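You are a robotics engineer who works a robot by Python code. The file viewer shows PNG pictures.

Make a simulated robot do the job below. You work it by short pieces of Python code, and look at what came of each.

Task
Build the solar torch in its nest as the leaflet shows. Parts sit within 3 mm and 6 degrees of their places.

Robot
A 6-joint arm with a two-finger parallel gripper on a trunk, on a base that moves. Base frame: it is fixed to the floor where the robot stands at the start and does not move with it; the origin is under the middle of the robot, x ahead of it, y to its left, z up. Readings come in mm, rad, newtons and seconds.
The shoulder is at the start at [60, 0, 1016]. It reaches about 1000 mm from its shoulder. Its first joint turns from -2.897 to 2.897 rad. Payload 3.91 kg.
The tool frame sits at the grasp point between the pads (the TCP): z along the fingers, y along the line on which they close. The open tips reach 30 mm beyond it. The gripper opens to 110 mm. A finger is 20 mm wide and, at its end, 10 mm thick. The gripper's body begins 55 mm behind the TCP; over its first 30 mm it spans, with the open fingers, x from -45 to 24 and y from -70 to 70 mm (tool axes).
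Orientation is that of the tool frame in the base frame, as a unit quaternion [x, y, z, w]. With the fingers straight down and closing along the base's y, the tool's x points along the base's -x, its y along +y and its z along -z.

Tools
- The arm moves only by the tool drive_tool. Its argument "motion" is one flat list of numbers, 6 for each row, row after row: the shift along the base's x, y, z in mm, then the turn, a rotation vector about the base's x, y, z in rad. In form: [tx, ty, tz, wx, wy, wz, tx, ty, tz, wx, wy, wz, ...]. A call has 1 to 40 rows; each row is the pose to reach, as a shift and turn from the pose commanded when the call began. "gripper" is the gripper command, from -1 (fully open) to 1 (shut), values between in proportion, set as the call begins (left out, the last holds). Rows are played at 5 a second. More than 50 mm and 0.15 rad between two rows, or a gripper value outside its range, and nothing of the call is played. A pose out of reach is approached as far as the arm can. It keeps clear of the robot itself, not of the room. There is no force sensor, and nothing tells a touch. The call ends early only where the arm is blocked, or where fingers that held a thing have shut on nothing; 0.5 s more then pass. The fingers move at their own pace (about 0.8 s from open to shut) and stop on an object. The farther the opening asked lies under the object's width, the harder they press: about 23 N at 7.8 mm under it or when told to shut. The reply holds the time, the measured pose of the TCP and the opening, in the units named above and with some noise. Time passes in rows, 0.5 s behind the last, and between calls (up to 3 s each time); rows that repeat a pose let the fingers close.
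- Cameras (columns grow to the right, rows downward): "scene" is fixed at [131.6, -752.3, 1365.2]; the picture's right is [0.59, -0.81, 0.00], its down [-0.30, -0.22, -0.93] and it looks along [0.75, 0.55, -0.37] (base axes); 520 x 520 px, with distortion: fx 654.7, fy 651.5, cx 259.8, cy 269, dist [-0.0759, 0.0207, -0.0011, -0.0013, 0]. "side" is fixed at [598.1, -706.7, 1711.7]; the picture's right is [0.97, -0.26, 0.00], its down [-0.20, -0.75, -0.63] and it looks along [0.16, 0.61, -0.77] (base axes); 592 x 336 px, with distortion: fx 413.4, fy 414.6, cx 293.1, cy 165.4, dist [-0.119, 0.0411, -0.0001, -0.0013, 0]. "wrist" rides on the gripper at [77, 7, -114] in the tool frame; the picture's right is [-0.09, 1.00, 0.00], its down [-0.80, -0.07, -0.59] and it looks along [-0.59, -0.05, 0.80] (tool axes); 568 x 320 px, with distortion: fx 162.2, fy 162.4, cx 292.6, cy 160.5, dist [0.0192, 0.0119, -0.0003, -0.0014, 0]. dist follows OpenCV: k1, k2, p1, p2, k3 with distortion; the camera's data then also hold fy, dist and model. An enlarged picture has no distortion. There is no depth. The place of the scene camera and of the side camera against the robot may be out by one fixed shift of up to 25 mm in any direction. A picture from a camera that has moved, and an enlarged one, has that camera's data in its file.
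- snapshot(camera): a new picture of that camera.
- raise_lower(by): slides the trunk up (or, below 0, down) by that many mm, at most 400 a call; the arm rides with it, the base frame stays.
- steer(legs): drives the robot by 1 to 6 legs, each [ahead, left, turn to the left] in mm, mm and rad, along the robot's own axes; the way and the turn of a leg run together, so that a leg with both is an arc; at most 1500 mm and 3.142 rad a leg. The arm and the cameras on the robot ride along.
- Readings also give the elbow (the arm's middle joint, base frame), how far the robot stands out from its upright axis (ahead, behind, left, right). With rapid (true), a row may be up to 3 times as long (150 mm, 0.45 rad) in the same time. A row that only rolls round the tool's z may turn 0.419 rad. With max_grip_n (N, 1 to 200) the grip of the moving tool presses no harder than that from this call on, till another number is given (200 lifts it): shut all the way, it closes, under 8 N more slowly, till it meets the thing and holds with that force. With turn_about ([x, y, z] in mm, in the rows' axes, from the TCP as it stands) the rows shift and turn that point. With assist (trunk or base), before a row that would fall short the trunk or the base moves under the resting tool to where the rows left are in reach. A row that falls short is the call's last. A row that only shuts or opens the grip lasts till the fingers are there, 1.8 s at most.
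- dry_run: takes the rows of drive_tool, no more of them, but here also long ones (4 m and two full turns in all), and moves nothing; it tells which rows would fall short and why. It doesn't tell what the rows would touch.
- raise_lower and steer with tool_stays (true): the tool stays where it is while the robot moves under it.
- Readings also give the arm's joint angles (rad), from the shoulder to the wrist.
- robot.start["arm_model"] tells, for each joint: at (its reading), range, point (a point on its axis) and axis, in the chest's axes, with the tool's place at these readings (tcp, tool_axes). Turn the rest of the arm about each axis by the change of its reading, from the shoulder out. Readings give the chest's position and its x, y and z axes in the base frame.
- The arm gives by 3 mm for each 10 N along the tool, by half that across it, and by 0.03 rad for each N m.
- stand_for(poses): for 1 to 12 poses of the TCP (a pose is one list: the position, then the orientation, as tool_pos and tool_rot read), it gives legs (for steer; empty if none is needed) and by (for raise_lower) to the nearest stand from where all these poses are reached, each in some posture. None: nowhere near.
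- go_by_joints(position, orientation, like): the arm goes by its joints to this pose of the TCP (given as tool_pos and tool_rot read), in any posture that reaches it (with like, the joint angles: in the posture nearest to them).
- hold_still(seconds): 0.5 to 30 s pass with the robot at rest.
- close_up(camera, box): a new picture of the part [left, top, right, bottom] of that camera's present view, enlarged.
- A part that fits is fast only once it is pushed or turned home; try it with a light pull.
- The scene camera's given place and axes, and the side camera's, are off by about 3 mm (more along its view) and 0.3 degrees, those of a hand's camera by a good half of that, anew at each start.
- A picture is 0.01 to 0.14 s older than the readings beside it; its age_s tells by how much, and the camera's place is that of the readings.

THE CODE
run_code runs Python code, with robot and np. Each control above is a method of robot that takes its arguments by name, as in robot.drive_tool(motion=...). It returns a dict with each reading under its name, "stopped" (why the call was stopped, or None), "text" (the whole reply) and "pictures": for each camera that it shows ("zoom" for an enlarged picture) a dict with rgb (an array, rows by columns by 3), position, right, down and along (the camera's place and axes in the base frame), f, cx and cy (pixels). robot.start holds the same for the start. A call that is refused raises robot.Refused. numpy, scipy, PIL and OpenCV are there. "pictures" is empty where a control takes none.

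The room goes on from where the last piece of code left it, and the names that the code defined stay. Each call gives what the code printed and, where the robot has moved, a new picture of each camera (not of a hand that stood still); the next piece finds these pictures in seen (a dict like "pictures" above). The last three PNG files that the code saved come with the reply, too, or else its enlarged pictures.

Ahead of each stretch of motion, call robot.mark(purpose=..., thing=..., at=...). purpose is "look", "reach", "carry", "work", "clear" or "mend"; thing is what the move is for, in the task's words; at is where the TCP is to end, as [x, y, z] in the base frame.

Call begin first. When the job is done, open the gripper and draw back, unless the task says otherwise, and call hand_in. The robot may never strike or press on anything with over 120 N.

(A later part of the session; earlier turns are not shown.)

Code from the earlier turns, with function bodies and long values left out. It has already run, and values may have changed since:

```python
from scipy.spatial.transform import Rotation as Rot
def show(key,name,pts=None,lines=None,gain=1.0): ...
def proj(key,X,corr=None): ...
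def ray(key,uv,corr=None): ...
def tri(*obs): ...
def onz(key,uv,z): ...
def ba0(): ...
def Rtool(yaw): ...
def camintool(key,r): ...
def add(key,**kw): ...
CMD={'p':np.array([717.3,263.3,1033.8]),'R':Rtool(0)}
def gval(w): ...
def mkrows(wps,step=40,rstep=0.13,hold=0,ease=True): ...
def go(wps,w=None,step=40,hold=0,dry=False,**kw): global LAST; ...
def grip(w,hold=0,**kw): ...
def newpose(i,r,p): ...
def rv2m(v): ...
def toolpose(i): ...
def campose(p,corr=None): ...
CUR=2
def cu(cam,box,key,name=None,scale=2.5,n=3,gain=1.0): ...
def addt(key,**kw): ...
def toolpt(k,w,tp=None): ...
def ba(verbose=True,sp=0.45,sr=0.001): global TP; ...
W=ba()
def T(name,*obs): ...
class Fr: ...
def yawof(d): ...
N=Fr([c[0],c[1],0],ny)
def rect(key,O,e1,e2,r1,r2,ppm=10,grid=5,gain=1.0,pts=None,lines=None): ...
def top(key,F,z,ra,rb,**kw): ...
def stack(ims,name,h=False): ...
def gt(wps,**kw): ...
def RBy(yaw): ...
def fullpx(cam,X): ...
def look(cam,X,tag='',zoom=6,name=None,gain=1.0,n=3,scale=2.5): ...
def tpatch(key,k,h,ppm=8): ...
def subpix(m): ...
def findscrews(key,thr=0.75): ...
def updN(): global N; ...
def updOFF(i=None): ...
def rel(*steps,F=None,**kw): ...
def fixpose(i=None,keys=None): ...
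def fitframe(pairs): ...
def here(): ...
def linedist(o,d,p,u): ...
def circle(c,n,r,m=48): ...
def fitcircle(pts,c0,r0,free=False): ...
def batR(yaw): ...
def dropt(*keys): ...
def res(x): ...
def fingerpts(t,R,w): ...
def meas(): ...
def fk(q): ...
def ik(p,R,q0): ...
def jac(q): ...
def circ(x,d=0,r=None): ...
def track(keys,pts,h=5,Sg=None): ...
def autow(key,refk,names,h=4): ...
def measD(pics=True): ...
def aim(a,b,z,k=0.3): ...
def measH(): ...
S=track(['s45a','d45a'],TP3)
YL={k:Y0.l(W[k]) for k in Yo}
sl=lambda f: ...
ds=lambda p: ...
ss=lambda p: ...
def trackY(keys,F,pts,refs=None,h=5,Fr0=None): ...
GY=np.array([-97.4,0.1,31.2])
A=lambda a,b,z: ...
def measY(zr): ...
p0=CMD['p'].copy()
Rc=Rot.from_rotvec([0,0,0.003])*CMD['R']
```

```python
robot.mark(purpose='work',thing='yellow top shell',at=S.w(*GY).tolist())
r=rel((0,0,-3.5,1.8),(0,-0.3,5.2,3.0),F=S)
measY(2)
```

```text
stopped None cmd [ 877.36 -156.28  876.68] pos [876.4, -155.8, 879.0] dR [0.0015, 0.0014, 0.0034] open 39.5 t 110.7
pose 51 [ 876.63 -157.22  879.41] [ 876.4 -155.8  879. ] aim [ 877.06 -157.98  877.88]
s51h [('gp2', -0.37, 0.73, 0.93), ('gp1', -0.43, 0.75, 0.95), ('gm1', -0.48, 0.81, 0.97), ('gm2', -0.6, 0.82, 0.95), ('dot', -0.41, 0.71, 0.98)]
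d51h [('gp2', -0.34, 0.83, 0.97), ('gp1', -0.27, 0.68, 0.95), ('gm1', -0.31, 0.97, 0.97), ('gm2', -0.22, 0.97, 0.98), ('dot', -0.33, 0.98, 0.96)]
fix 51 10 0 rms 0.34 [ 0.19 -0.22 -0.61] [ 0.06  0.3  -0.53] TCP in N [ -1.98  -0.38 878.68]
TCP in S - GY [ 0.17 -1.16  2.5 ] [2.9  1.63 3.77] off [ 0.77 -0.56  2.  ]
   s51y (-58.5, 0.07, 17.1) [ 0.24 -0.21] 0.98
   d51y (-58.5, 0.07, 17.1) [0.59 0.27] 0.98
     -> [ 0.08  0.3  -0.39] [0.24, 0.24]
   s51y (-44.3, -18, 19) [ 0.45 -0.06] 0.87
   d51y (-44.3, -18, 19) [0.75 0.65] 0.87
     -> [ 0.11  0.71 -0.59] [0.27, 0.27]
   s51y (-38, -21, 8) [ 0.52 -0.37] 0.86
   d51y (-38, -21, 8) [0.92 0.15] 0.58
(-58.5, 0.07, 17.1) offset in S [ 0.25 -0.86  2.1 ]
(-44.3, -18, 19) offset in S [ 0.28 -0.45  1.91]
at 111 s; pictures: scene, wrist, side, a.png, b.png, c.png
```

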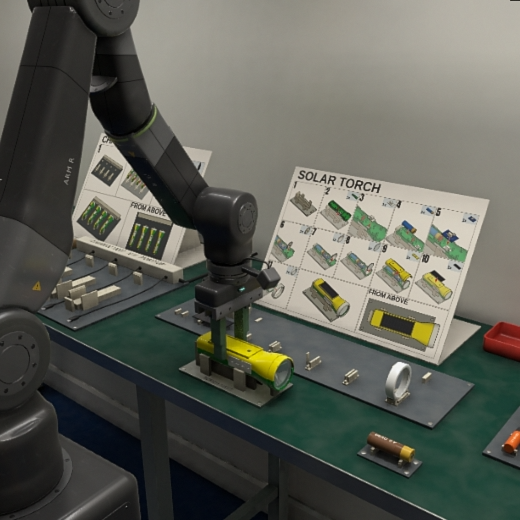

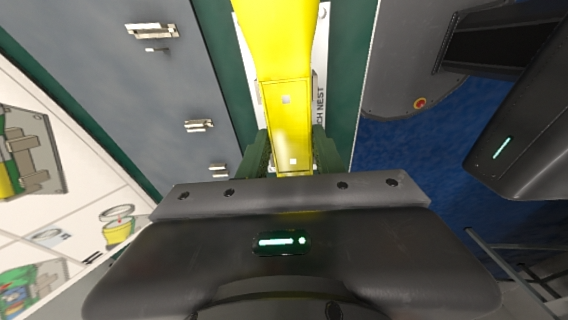

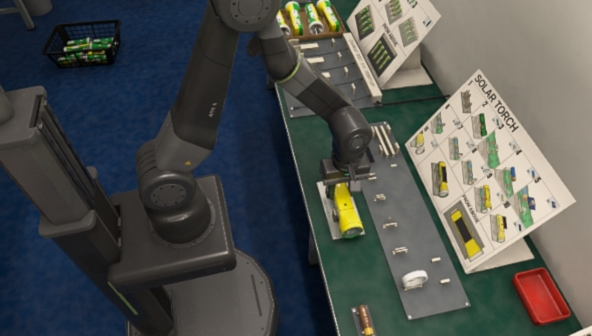

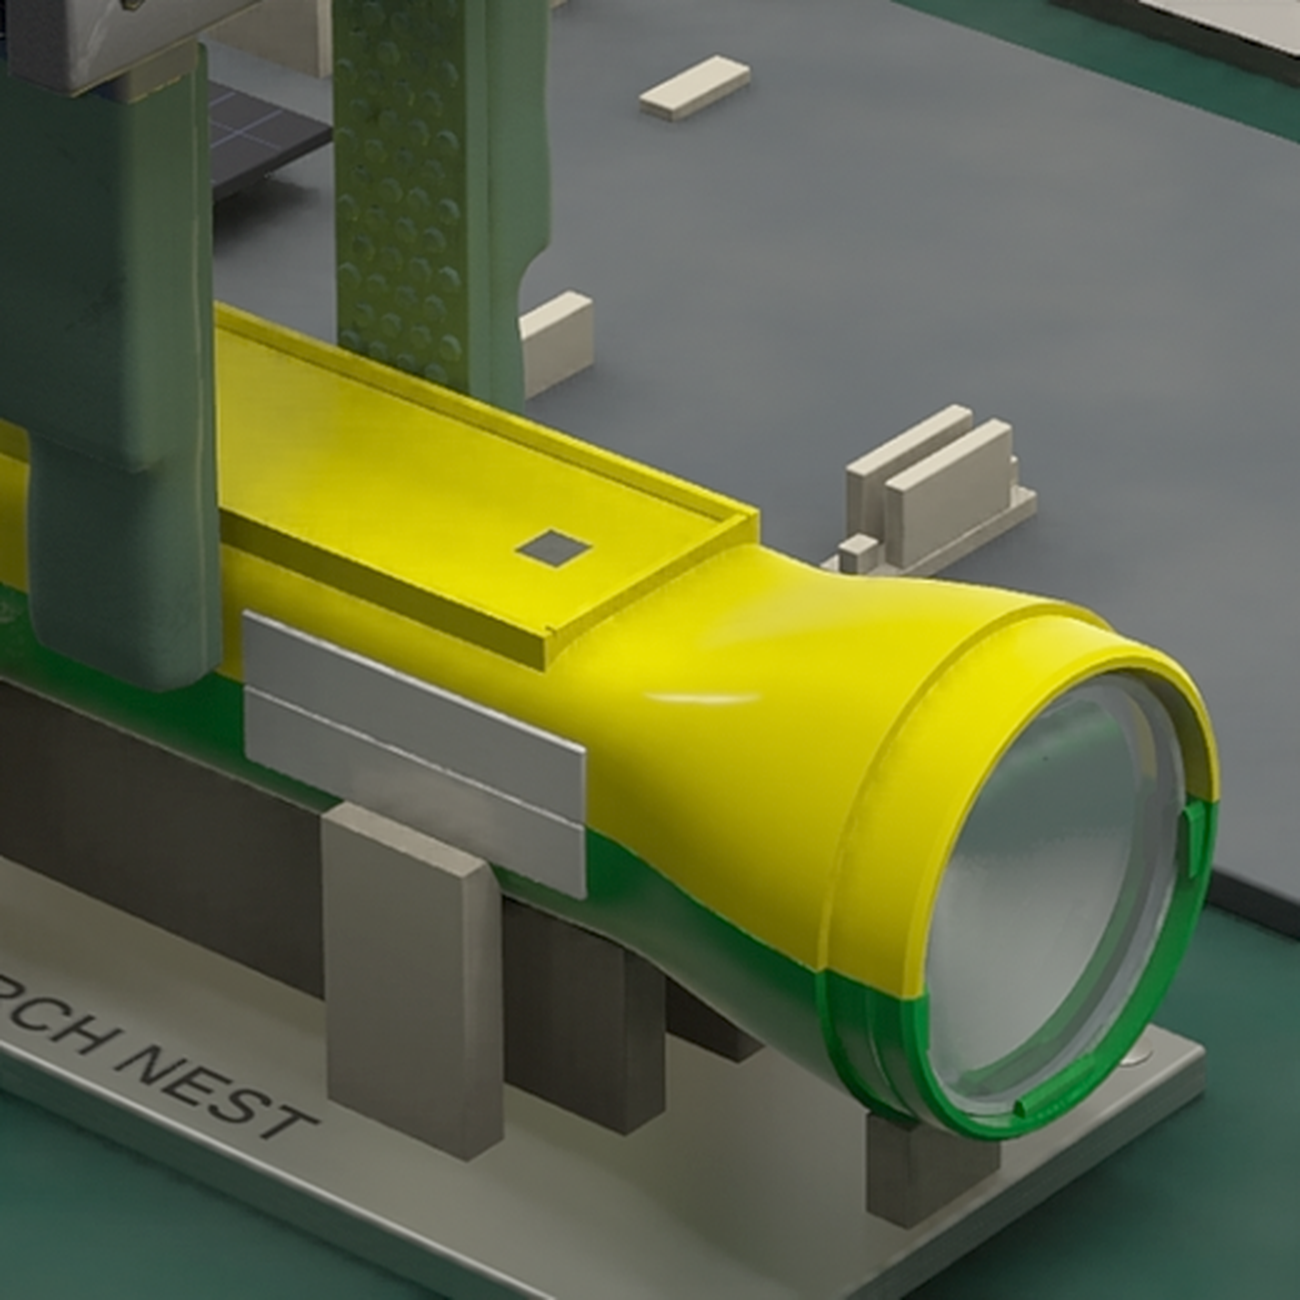

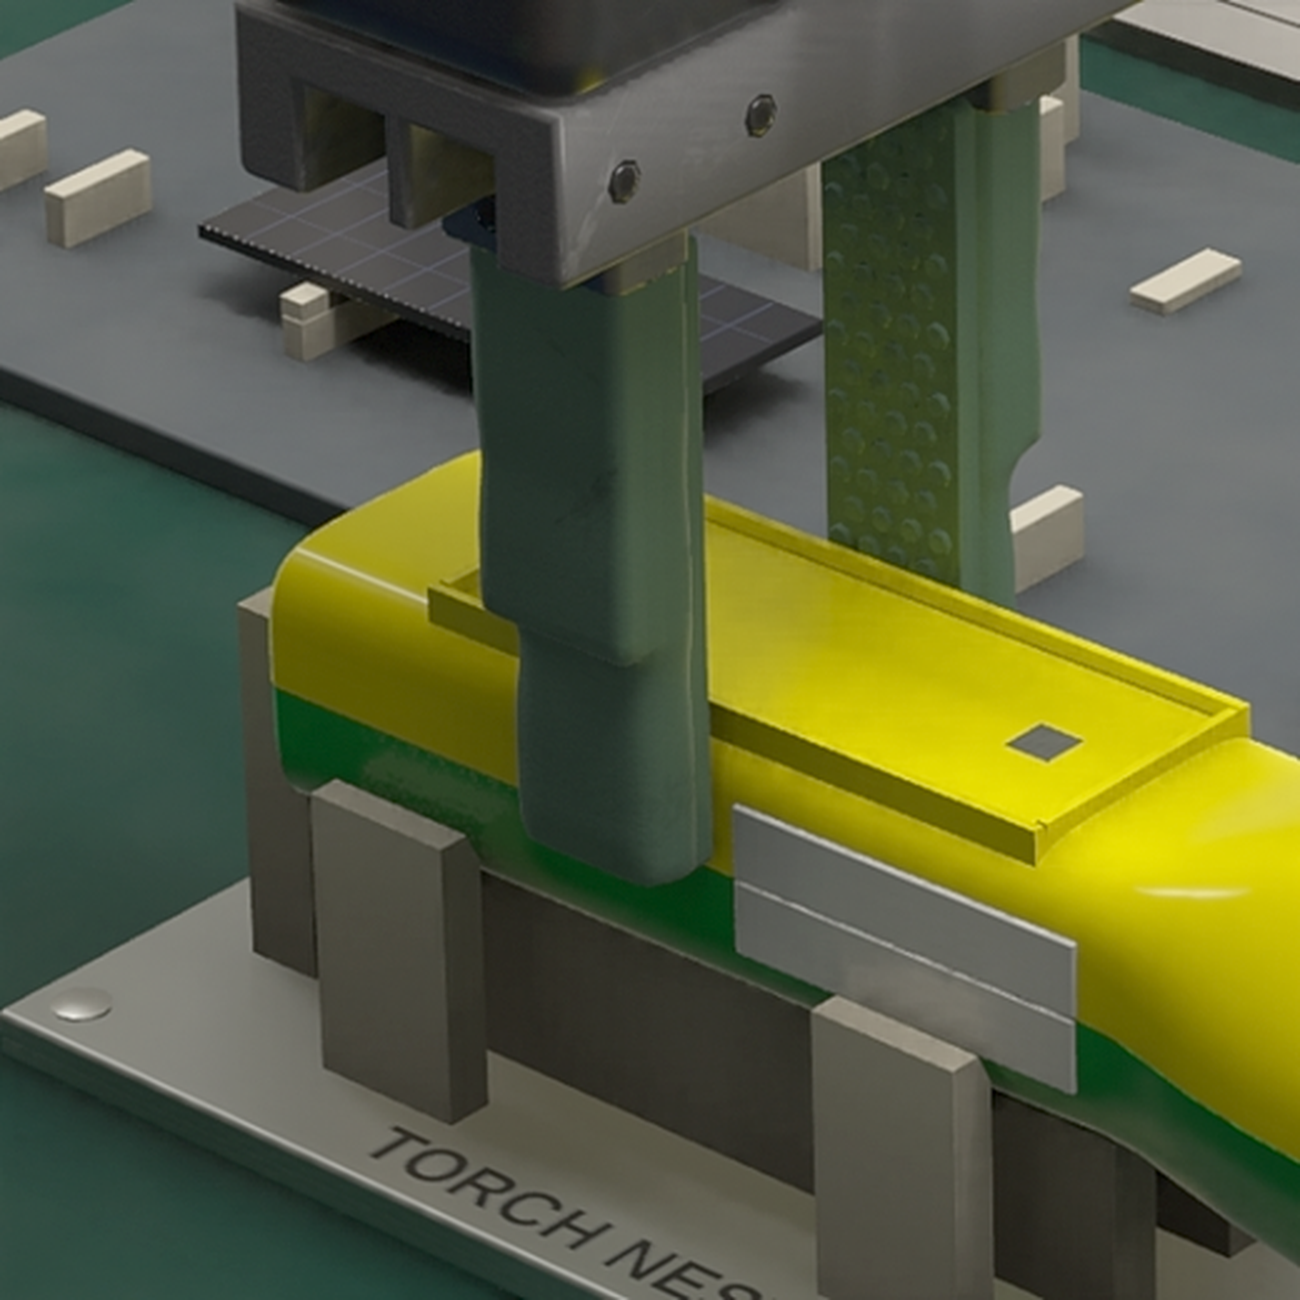

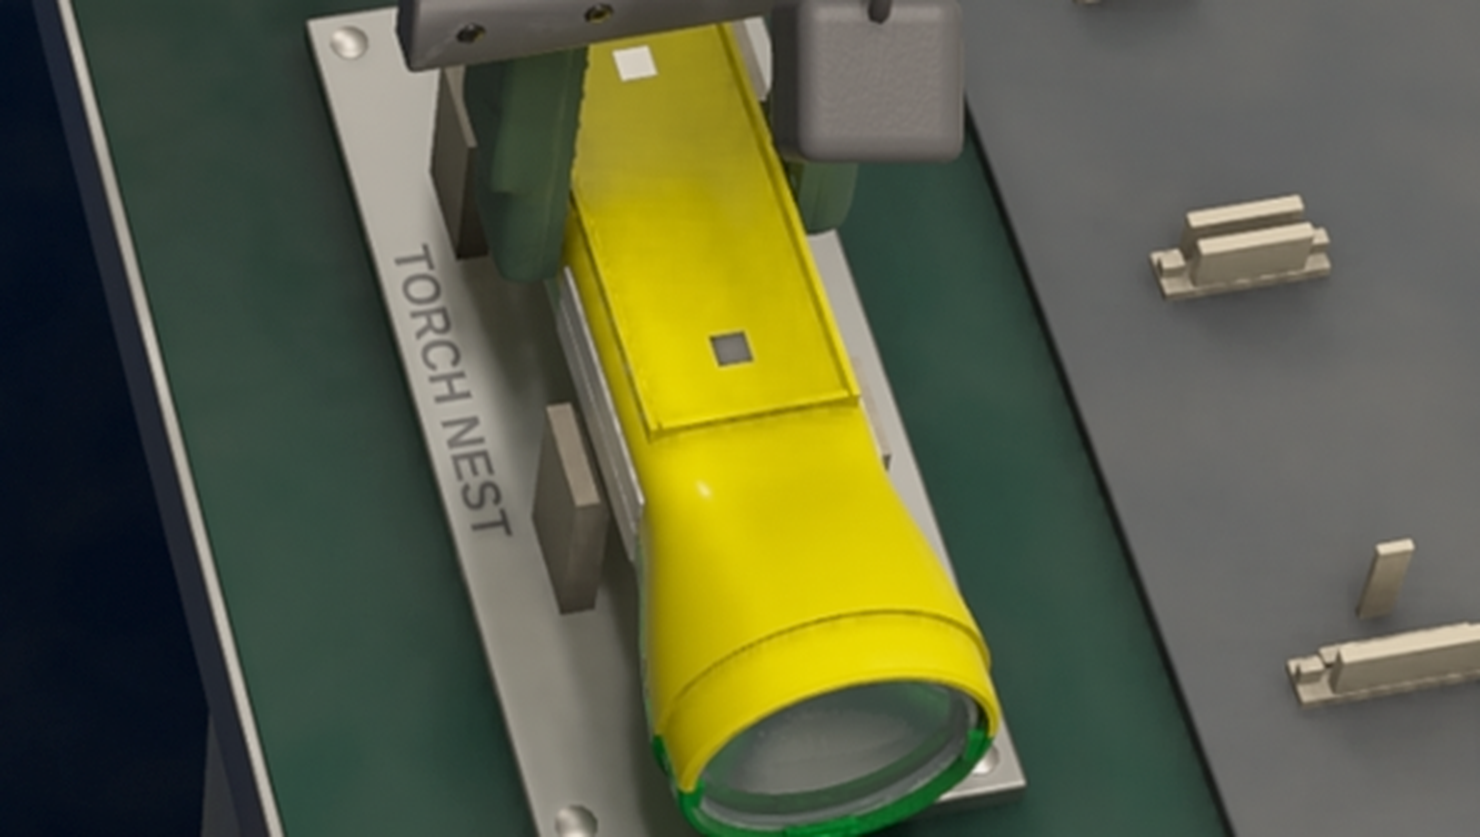

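```python
r=rel((0.1,0.1,-3.2,1.6),F=S)
here(); print(S.l(toolpose(CUR)[0])-GY)
for k in ['pan1','pan2','pan3','pan4']: print(k,N.l(W[k]))
show('w28_p','a.png',gain=1.5); show('s_g','b.png',gain=1.5); show('w7_b','c.png',gain=1.5)
```

```text
stopped None cmd [ 877.45 -156.38  873.48] pos [876.6, -156.7, 876.0] dR [0.0015, 0.0014, 0.0034] open 39.5 t 111.7
pose 52 [ 877.79 -157.07  876.11] [ 876.6 -156.7  876. ] aim [ 877.15 -158.08  874.68]
[ 0.08 -0.47 -0.1 ]
pan1 [-199.37  102.95  815.81]
pan2 [-199.24  133.89  816.09]
pan3 [-116.46  133.97  815.96]
pan4 [-116.41  102.89  816.09]
at 112 s; pictures: scene, wrist, side, a.png, b.png, c.png
```

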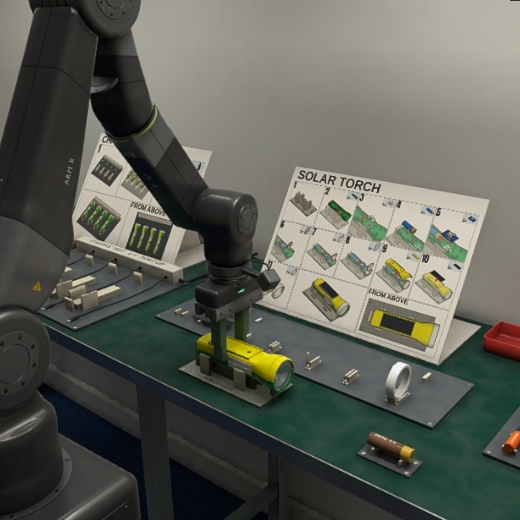

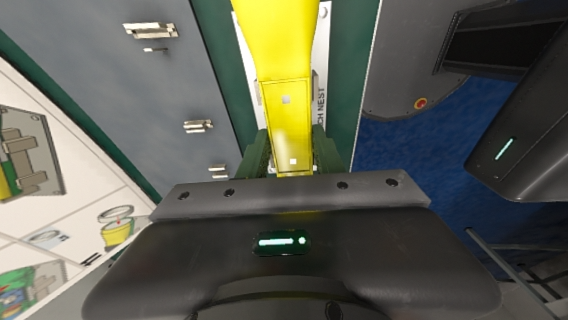

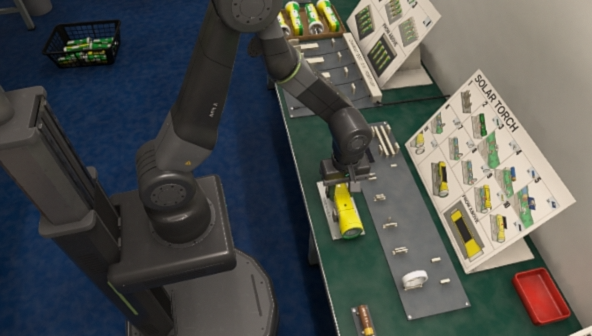

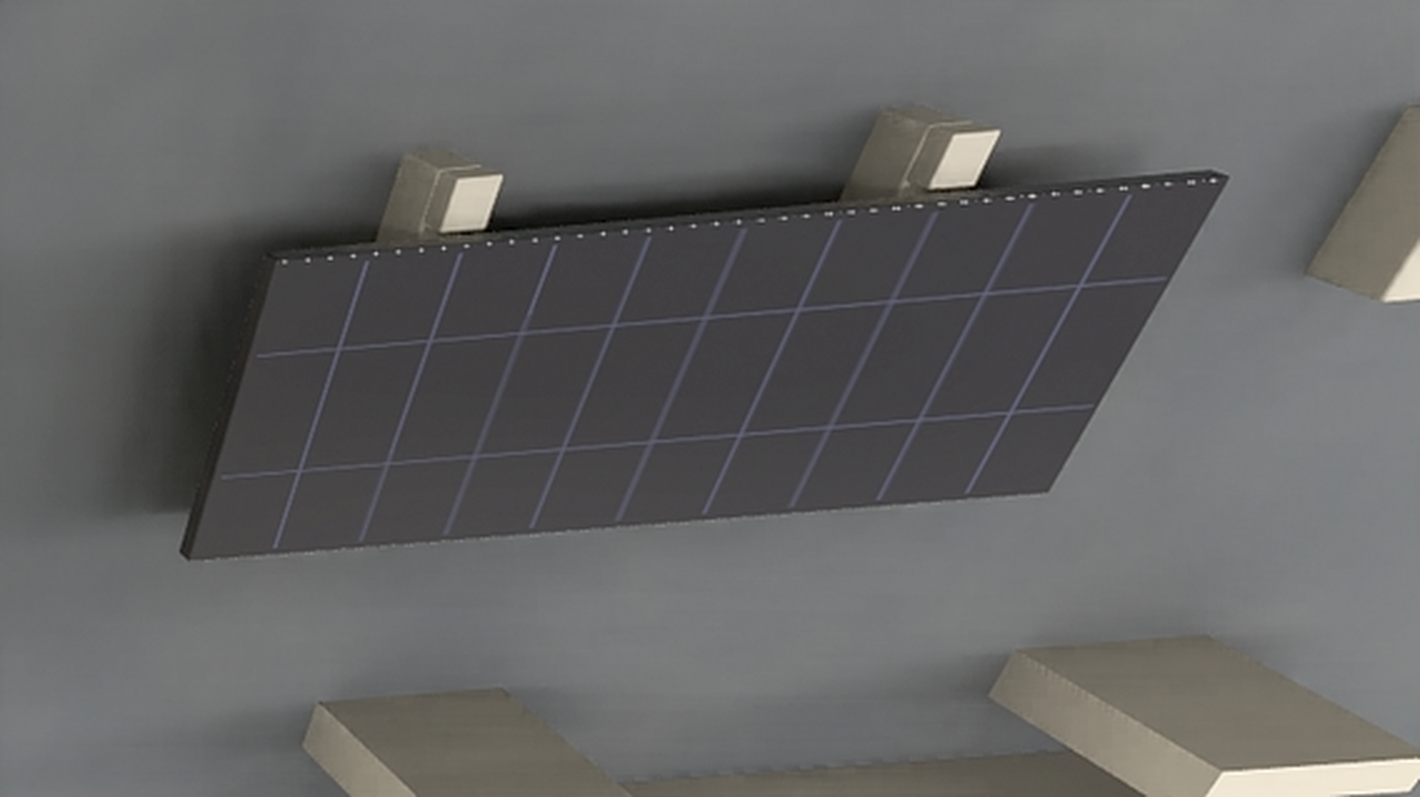

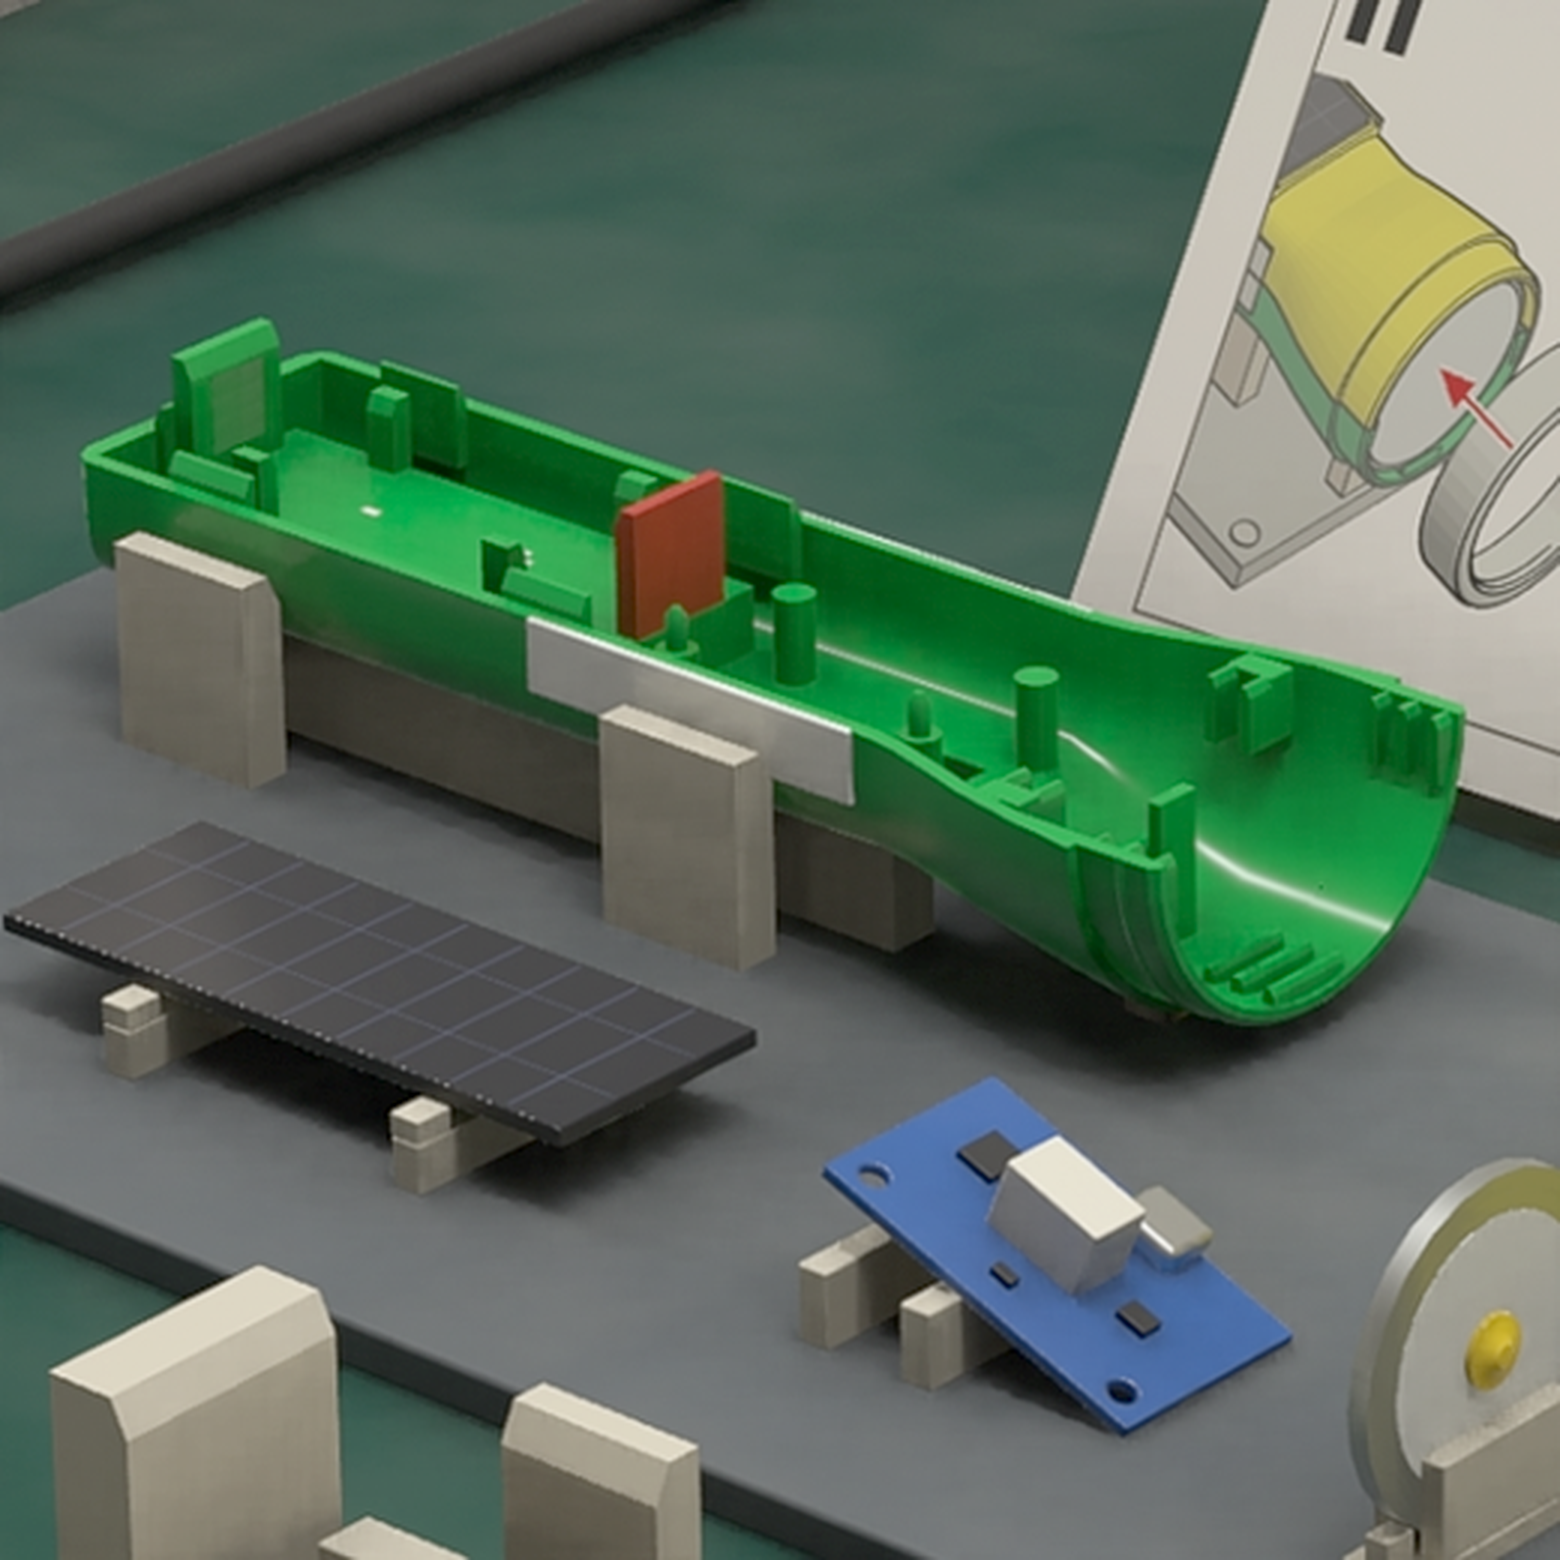

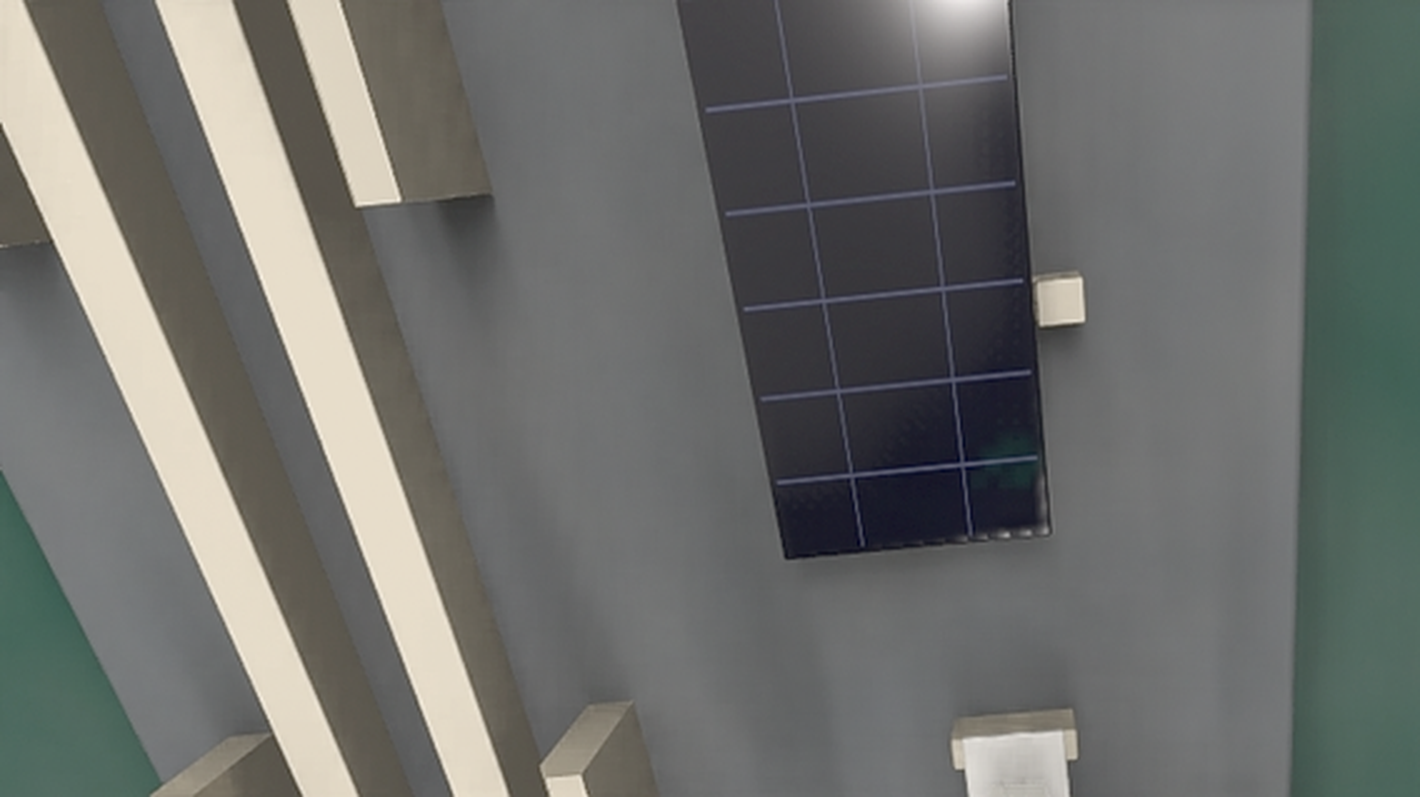

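```python
cu('scene',[375,235,462,322],'leaf10','a.png',n=4)
cu('wrist',[250,68,322,109],'w%d_f'%CUR,'b.png',n=4)
cu('wrist',[258,145,330,186],'w%d_r'%CUR,'c.png',n=4)
```

```text
at 112 s; pictures: a.png, b.png, c.png
```

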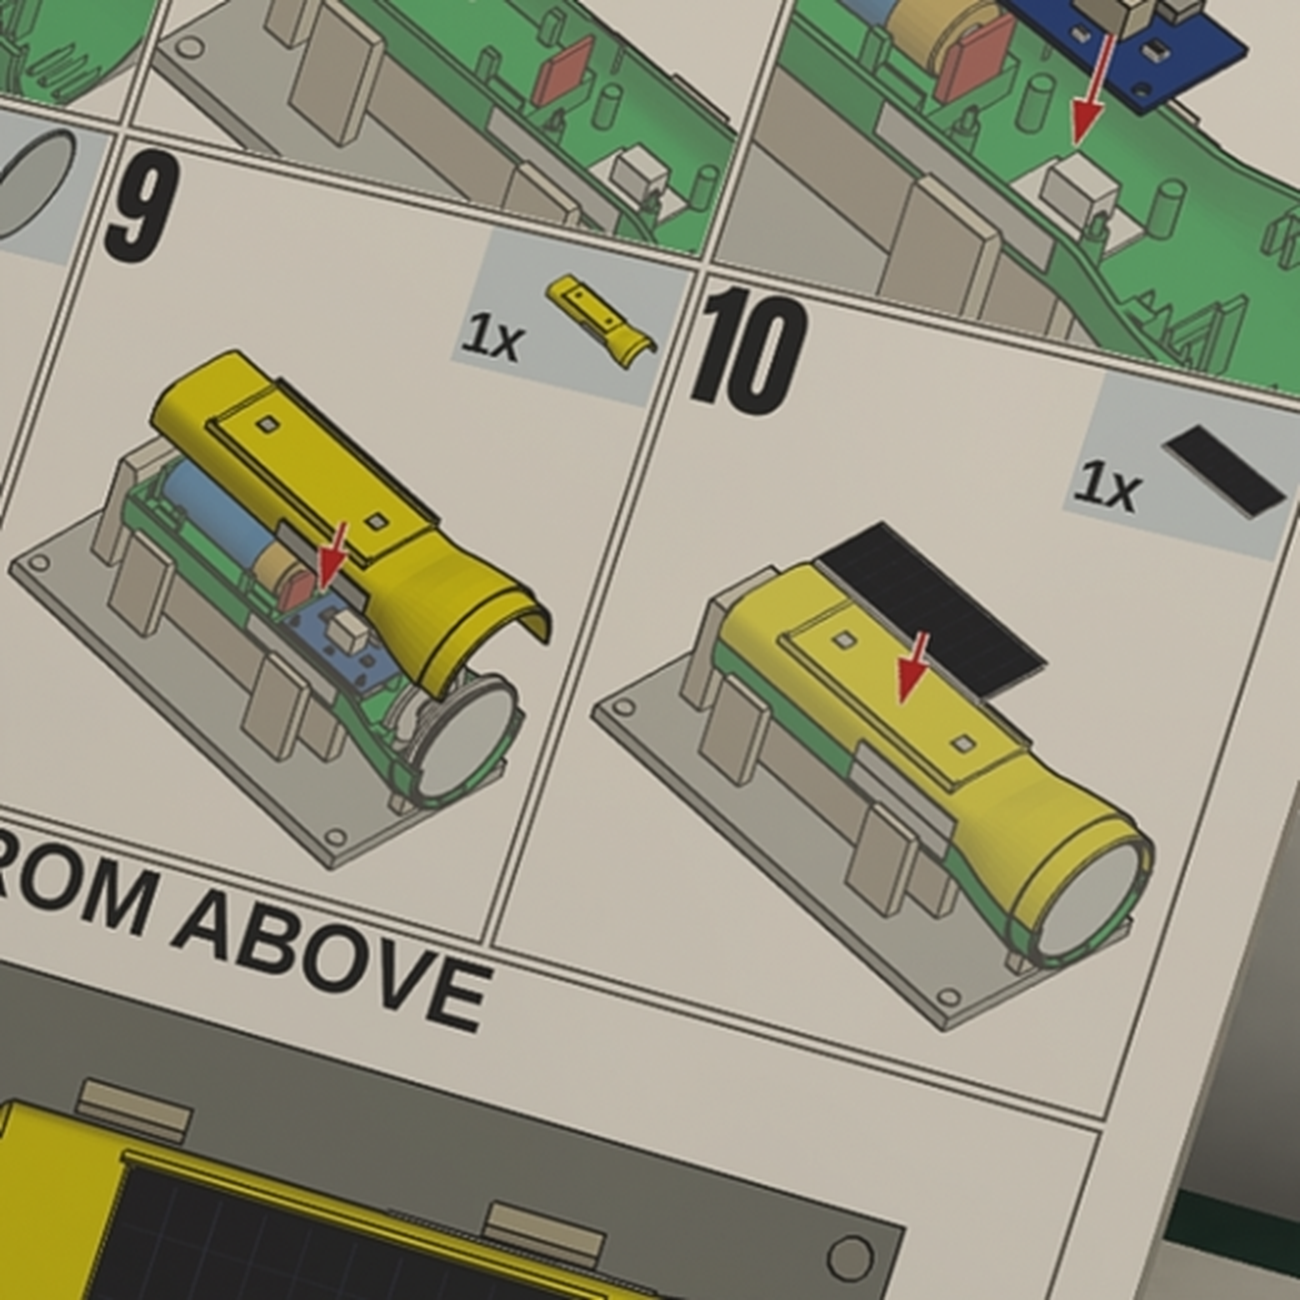

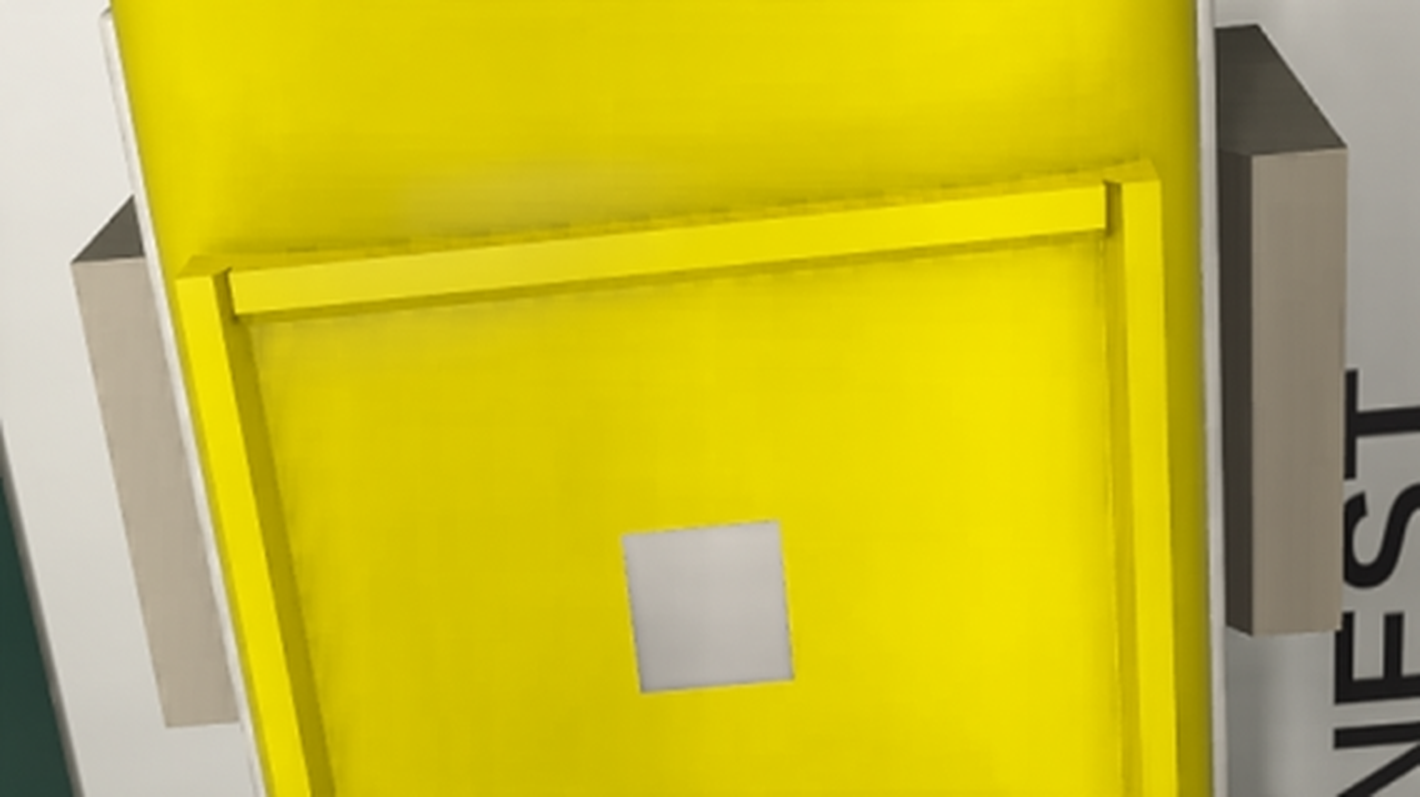

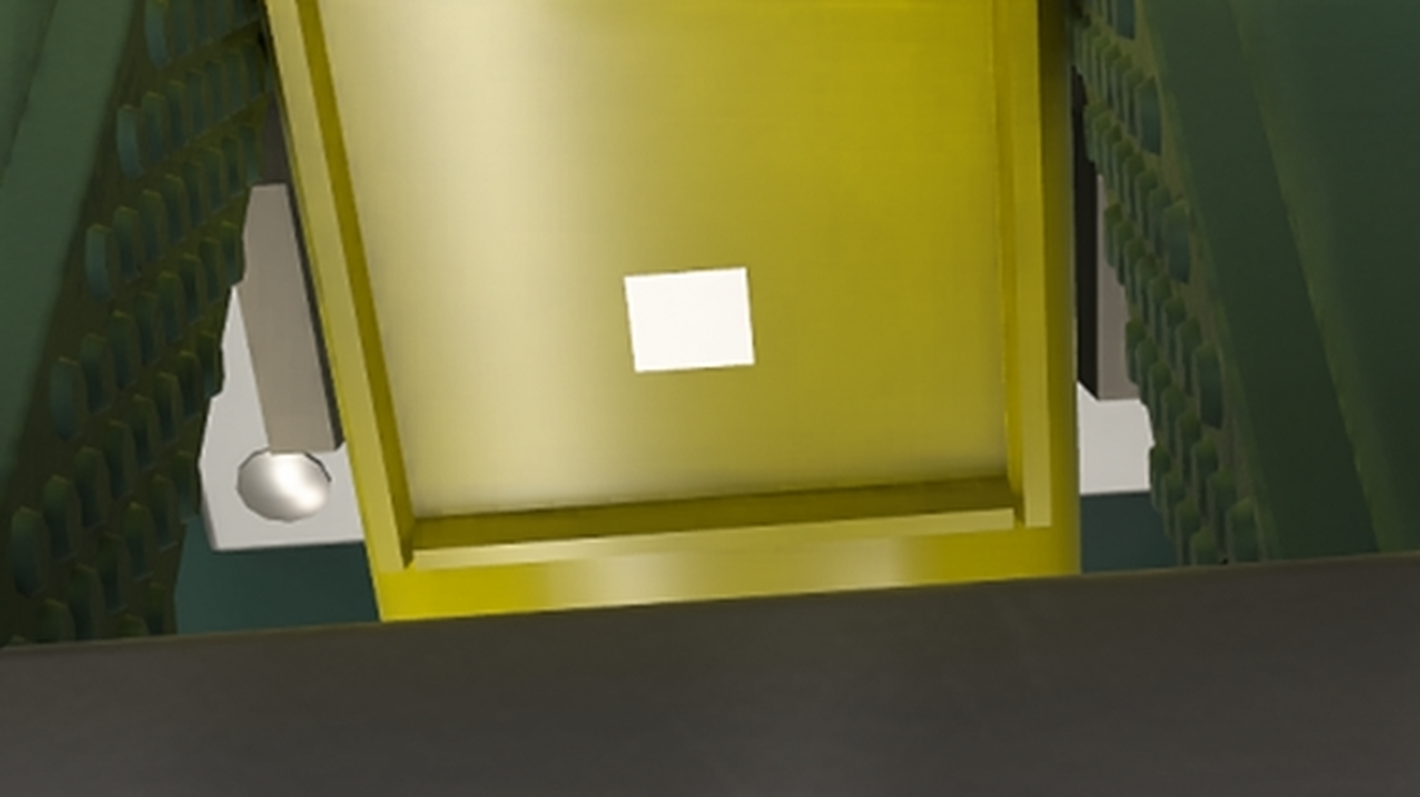

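```python
t,R=toolpose(CUR); F=Fr(t-S.R@GY,S.yaw+0.004)
def q(k,uv,z): return F.l(onz(k,np.array(uv,float),F.o[2]+z))
for nm,k,uv,z in [('pad2','w52_f',(708,606),17.1),('pad1','w52_r',(690,320),17.1),('ff out','w52_f',(177,277),19),('ff in top','w52_f',(214,274),19),('ff in low','w52_f',(229,270),18.2),('fn out','w52_f',(1159,179),19),('fn in top','w52_f',(1120,182),19),('fn in low','w52_f',(1105,181),18.2),('front rail out','w52_f',(700,226),19),('front rail in','w52_f',(700,272),19),('front chamfer','w52_f',(700,281),18.2),
 ('rf out','w52_r',(380,572),19),('rn out','w52_r',(1052,526),19),('rear out','w52_r',(700,547),19),('rear in top','w52_r',(700,529),19),('rear floor','w52_r',(700,498),17),('floor near','w52_r',(1005,478),17),('floor far','w52_r',(414,518),17)]:
    print(nm,q(k,uv,z))
# panel thickness
for k,a,b in [('s_g',(756,1031),(756,1046)),('s48t',(824,323),(824,334)),('s48t',(198,226),(199,238))]:
    X=onz(k,np.array(a,float),816.0); o,d=ray(k,np.array(b,float)); s=np.dot((X-o)[:2],d[:2])/np.dot(d[:2],d[:2]); print(N.l(X),X[2]-(o+s*d)[2])
for uv in [(455,178),(503,174),(487,230),(441,232),(953,134),(1001,129)]: print(N.l(onz('w28_p',np.array(uv,float),816)))
for uv in [(321,703),(503,688),(1019,650),(1210,636)]: print(N.l(onz('w28_p',np.array(uv,float),805.3)))
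```

```text
pad2 [-58.13   0.47  17.1 ]
pad1 [-118.3     0.28   17.1 ]
ff out [-44.28  18.28  19.  ]
ff in top [-44.3   16.92  19.  ]
ff in low [-44.36  16.5   18.2 ]
fn out [-44.22 -17.41  19.  ]
fn in top [-44.19 -16.02  19.  ]
fn in low [-44.25 -15.53  18.2 ]
front rail out [-44.28  -0.87  19.  ]
front rail in [-45.8   -0.69  19.  ]
front chamfer [-46.25  -0.61  18.2 ]
rf out [-132.19   18.14   19.  ]
rn out [-132.2   -17.73   19.  ]
rear out [-131.98    0.94   19.  ]
rear in top [-130.72    0.84   19.  ]
rear floor [-130.27    0.78   17.  ]
floor near [-130.36  -15.46   17.  ]
floor far [-130.28   16.17   17.  ]
[-116.43  133.75  816.  ] 1.7792393329568768
[-116.12  133.44  816.  ] 1.5698254798376183
[-199.03  102.71  816.  ] 1.7478420914852677
[-130.84   97.58  816.  ]
[-135.02   97.6   816.  ]
[-135.38  102.66  816.  ]
[-131.26  102.47  816.  ]
[-173.53   97.62  816.  ]
[-177.55   97.56  816.  ]
[-143.52  160.5   805.3 ]
[-163.38  160.33  805.3 ]
[-218.82  160.43  805.3 ]
[-238.97  160.48  805.3 ]
at 112 s; pictures: none, as the robot has not moved
```

```python
robot.mark(purpose='clear',thing='yellow top shell',at=(CMD['p']+[0,0,26]).tolist())
r=grip(49)
Pn=Fr(N.w(-157.87,118.43,816.0),N.yaw)
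gp=Pn.w(0,0,27.2)
robot.mark(purpose='reach',thing='solar panel',at=gp.tolist())
p0=CMD['p'].copy(); Rg=RBy(Pn.yaw); tg=gp-N.R@np.array([0.5,0.0,1.9])
wps=[(p0+[0,0,22],None,11),(p0+[0,0,30]+N.R@[-14,8,0],Rg,20),(tg+[0,0,46]+N.R@[20,-14,0],Rg,38),(tg+[0,0,24],Rg,22),(tg,Rg,9)]
r=go(wps)
meas()
cu('wrist',[220,70,360,149],'w%d_a'%CUR,'a.png',gain=1.5)
look('scene',Pn.w(0,0,5),'p',name='b.png',gain=1.5); look('side',Pn.w(0,0,5),'p')
look('scene',S.w(-80,0,10),'y',name='c.png',gain=1.2); look('side',S.w(-75,0,10),'y')
t,R=toolpose(CUR); print('TCP in Pn',Pn.l(t),(Rot.from_matrix(R)*Rg.inv()).as_rotvec()*1000,N.R.T@(t-CMD['p']))
```

```text
stopped None cmd [ 877.45 -156.38  873.48] pos [876.9, -157.8, 875.6] dR [0.0015, 0.0014, 0.0034] open 48.8 t 112.4
stopped None cmd [1005.42   -8.63  841.3 ] pos [1006.2, -10.5, 843.8] dR [0.0, 0.0, -0.0032] open 48.8 t 115.9
pose 53 [1006.78  -10.18  842.47] [1006.2  -10.5  843.8] aim [1005.12  -10.33  842.5 ]
s53h [('gp2', -0.76, 0.59, 0.96), ('gp1', -0.81, 0.58, 0.96), ('gm1', -0.86, 0.7, 0.97), ('gm2', -0.92, 0.69, 0.97), ('dot', -0.85, 0.61, 0.99)]
d53h [('gp2', -0.13, 0.33, 0.97), ('gp1', -0.14, 0.32, 0.99), ('gm2', -0.05, 0.38, 0.98), ('dot', -0.23, 0.53, 0.98)]
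fix 53 9 0 rms 0.88 [ 0.09 -0.51 -0.22] [ 0.16  0.47 -0.33] TCP in N [-156.3   119.84  842.64]
TCP in Pn [ 1.57  1.41 26.64] [ 0.64  0.85 -1.82] [2.07 1.41 1.34]
at 116 s; pictures: scene, wrist, side, a.png, b.png, c.png
```

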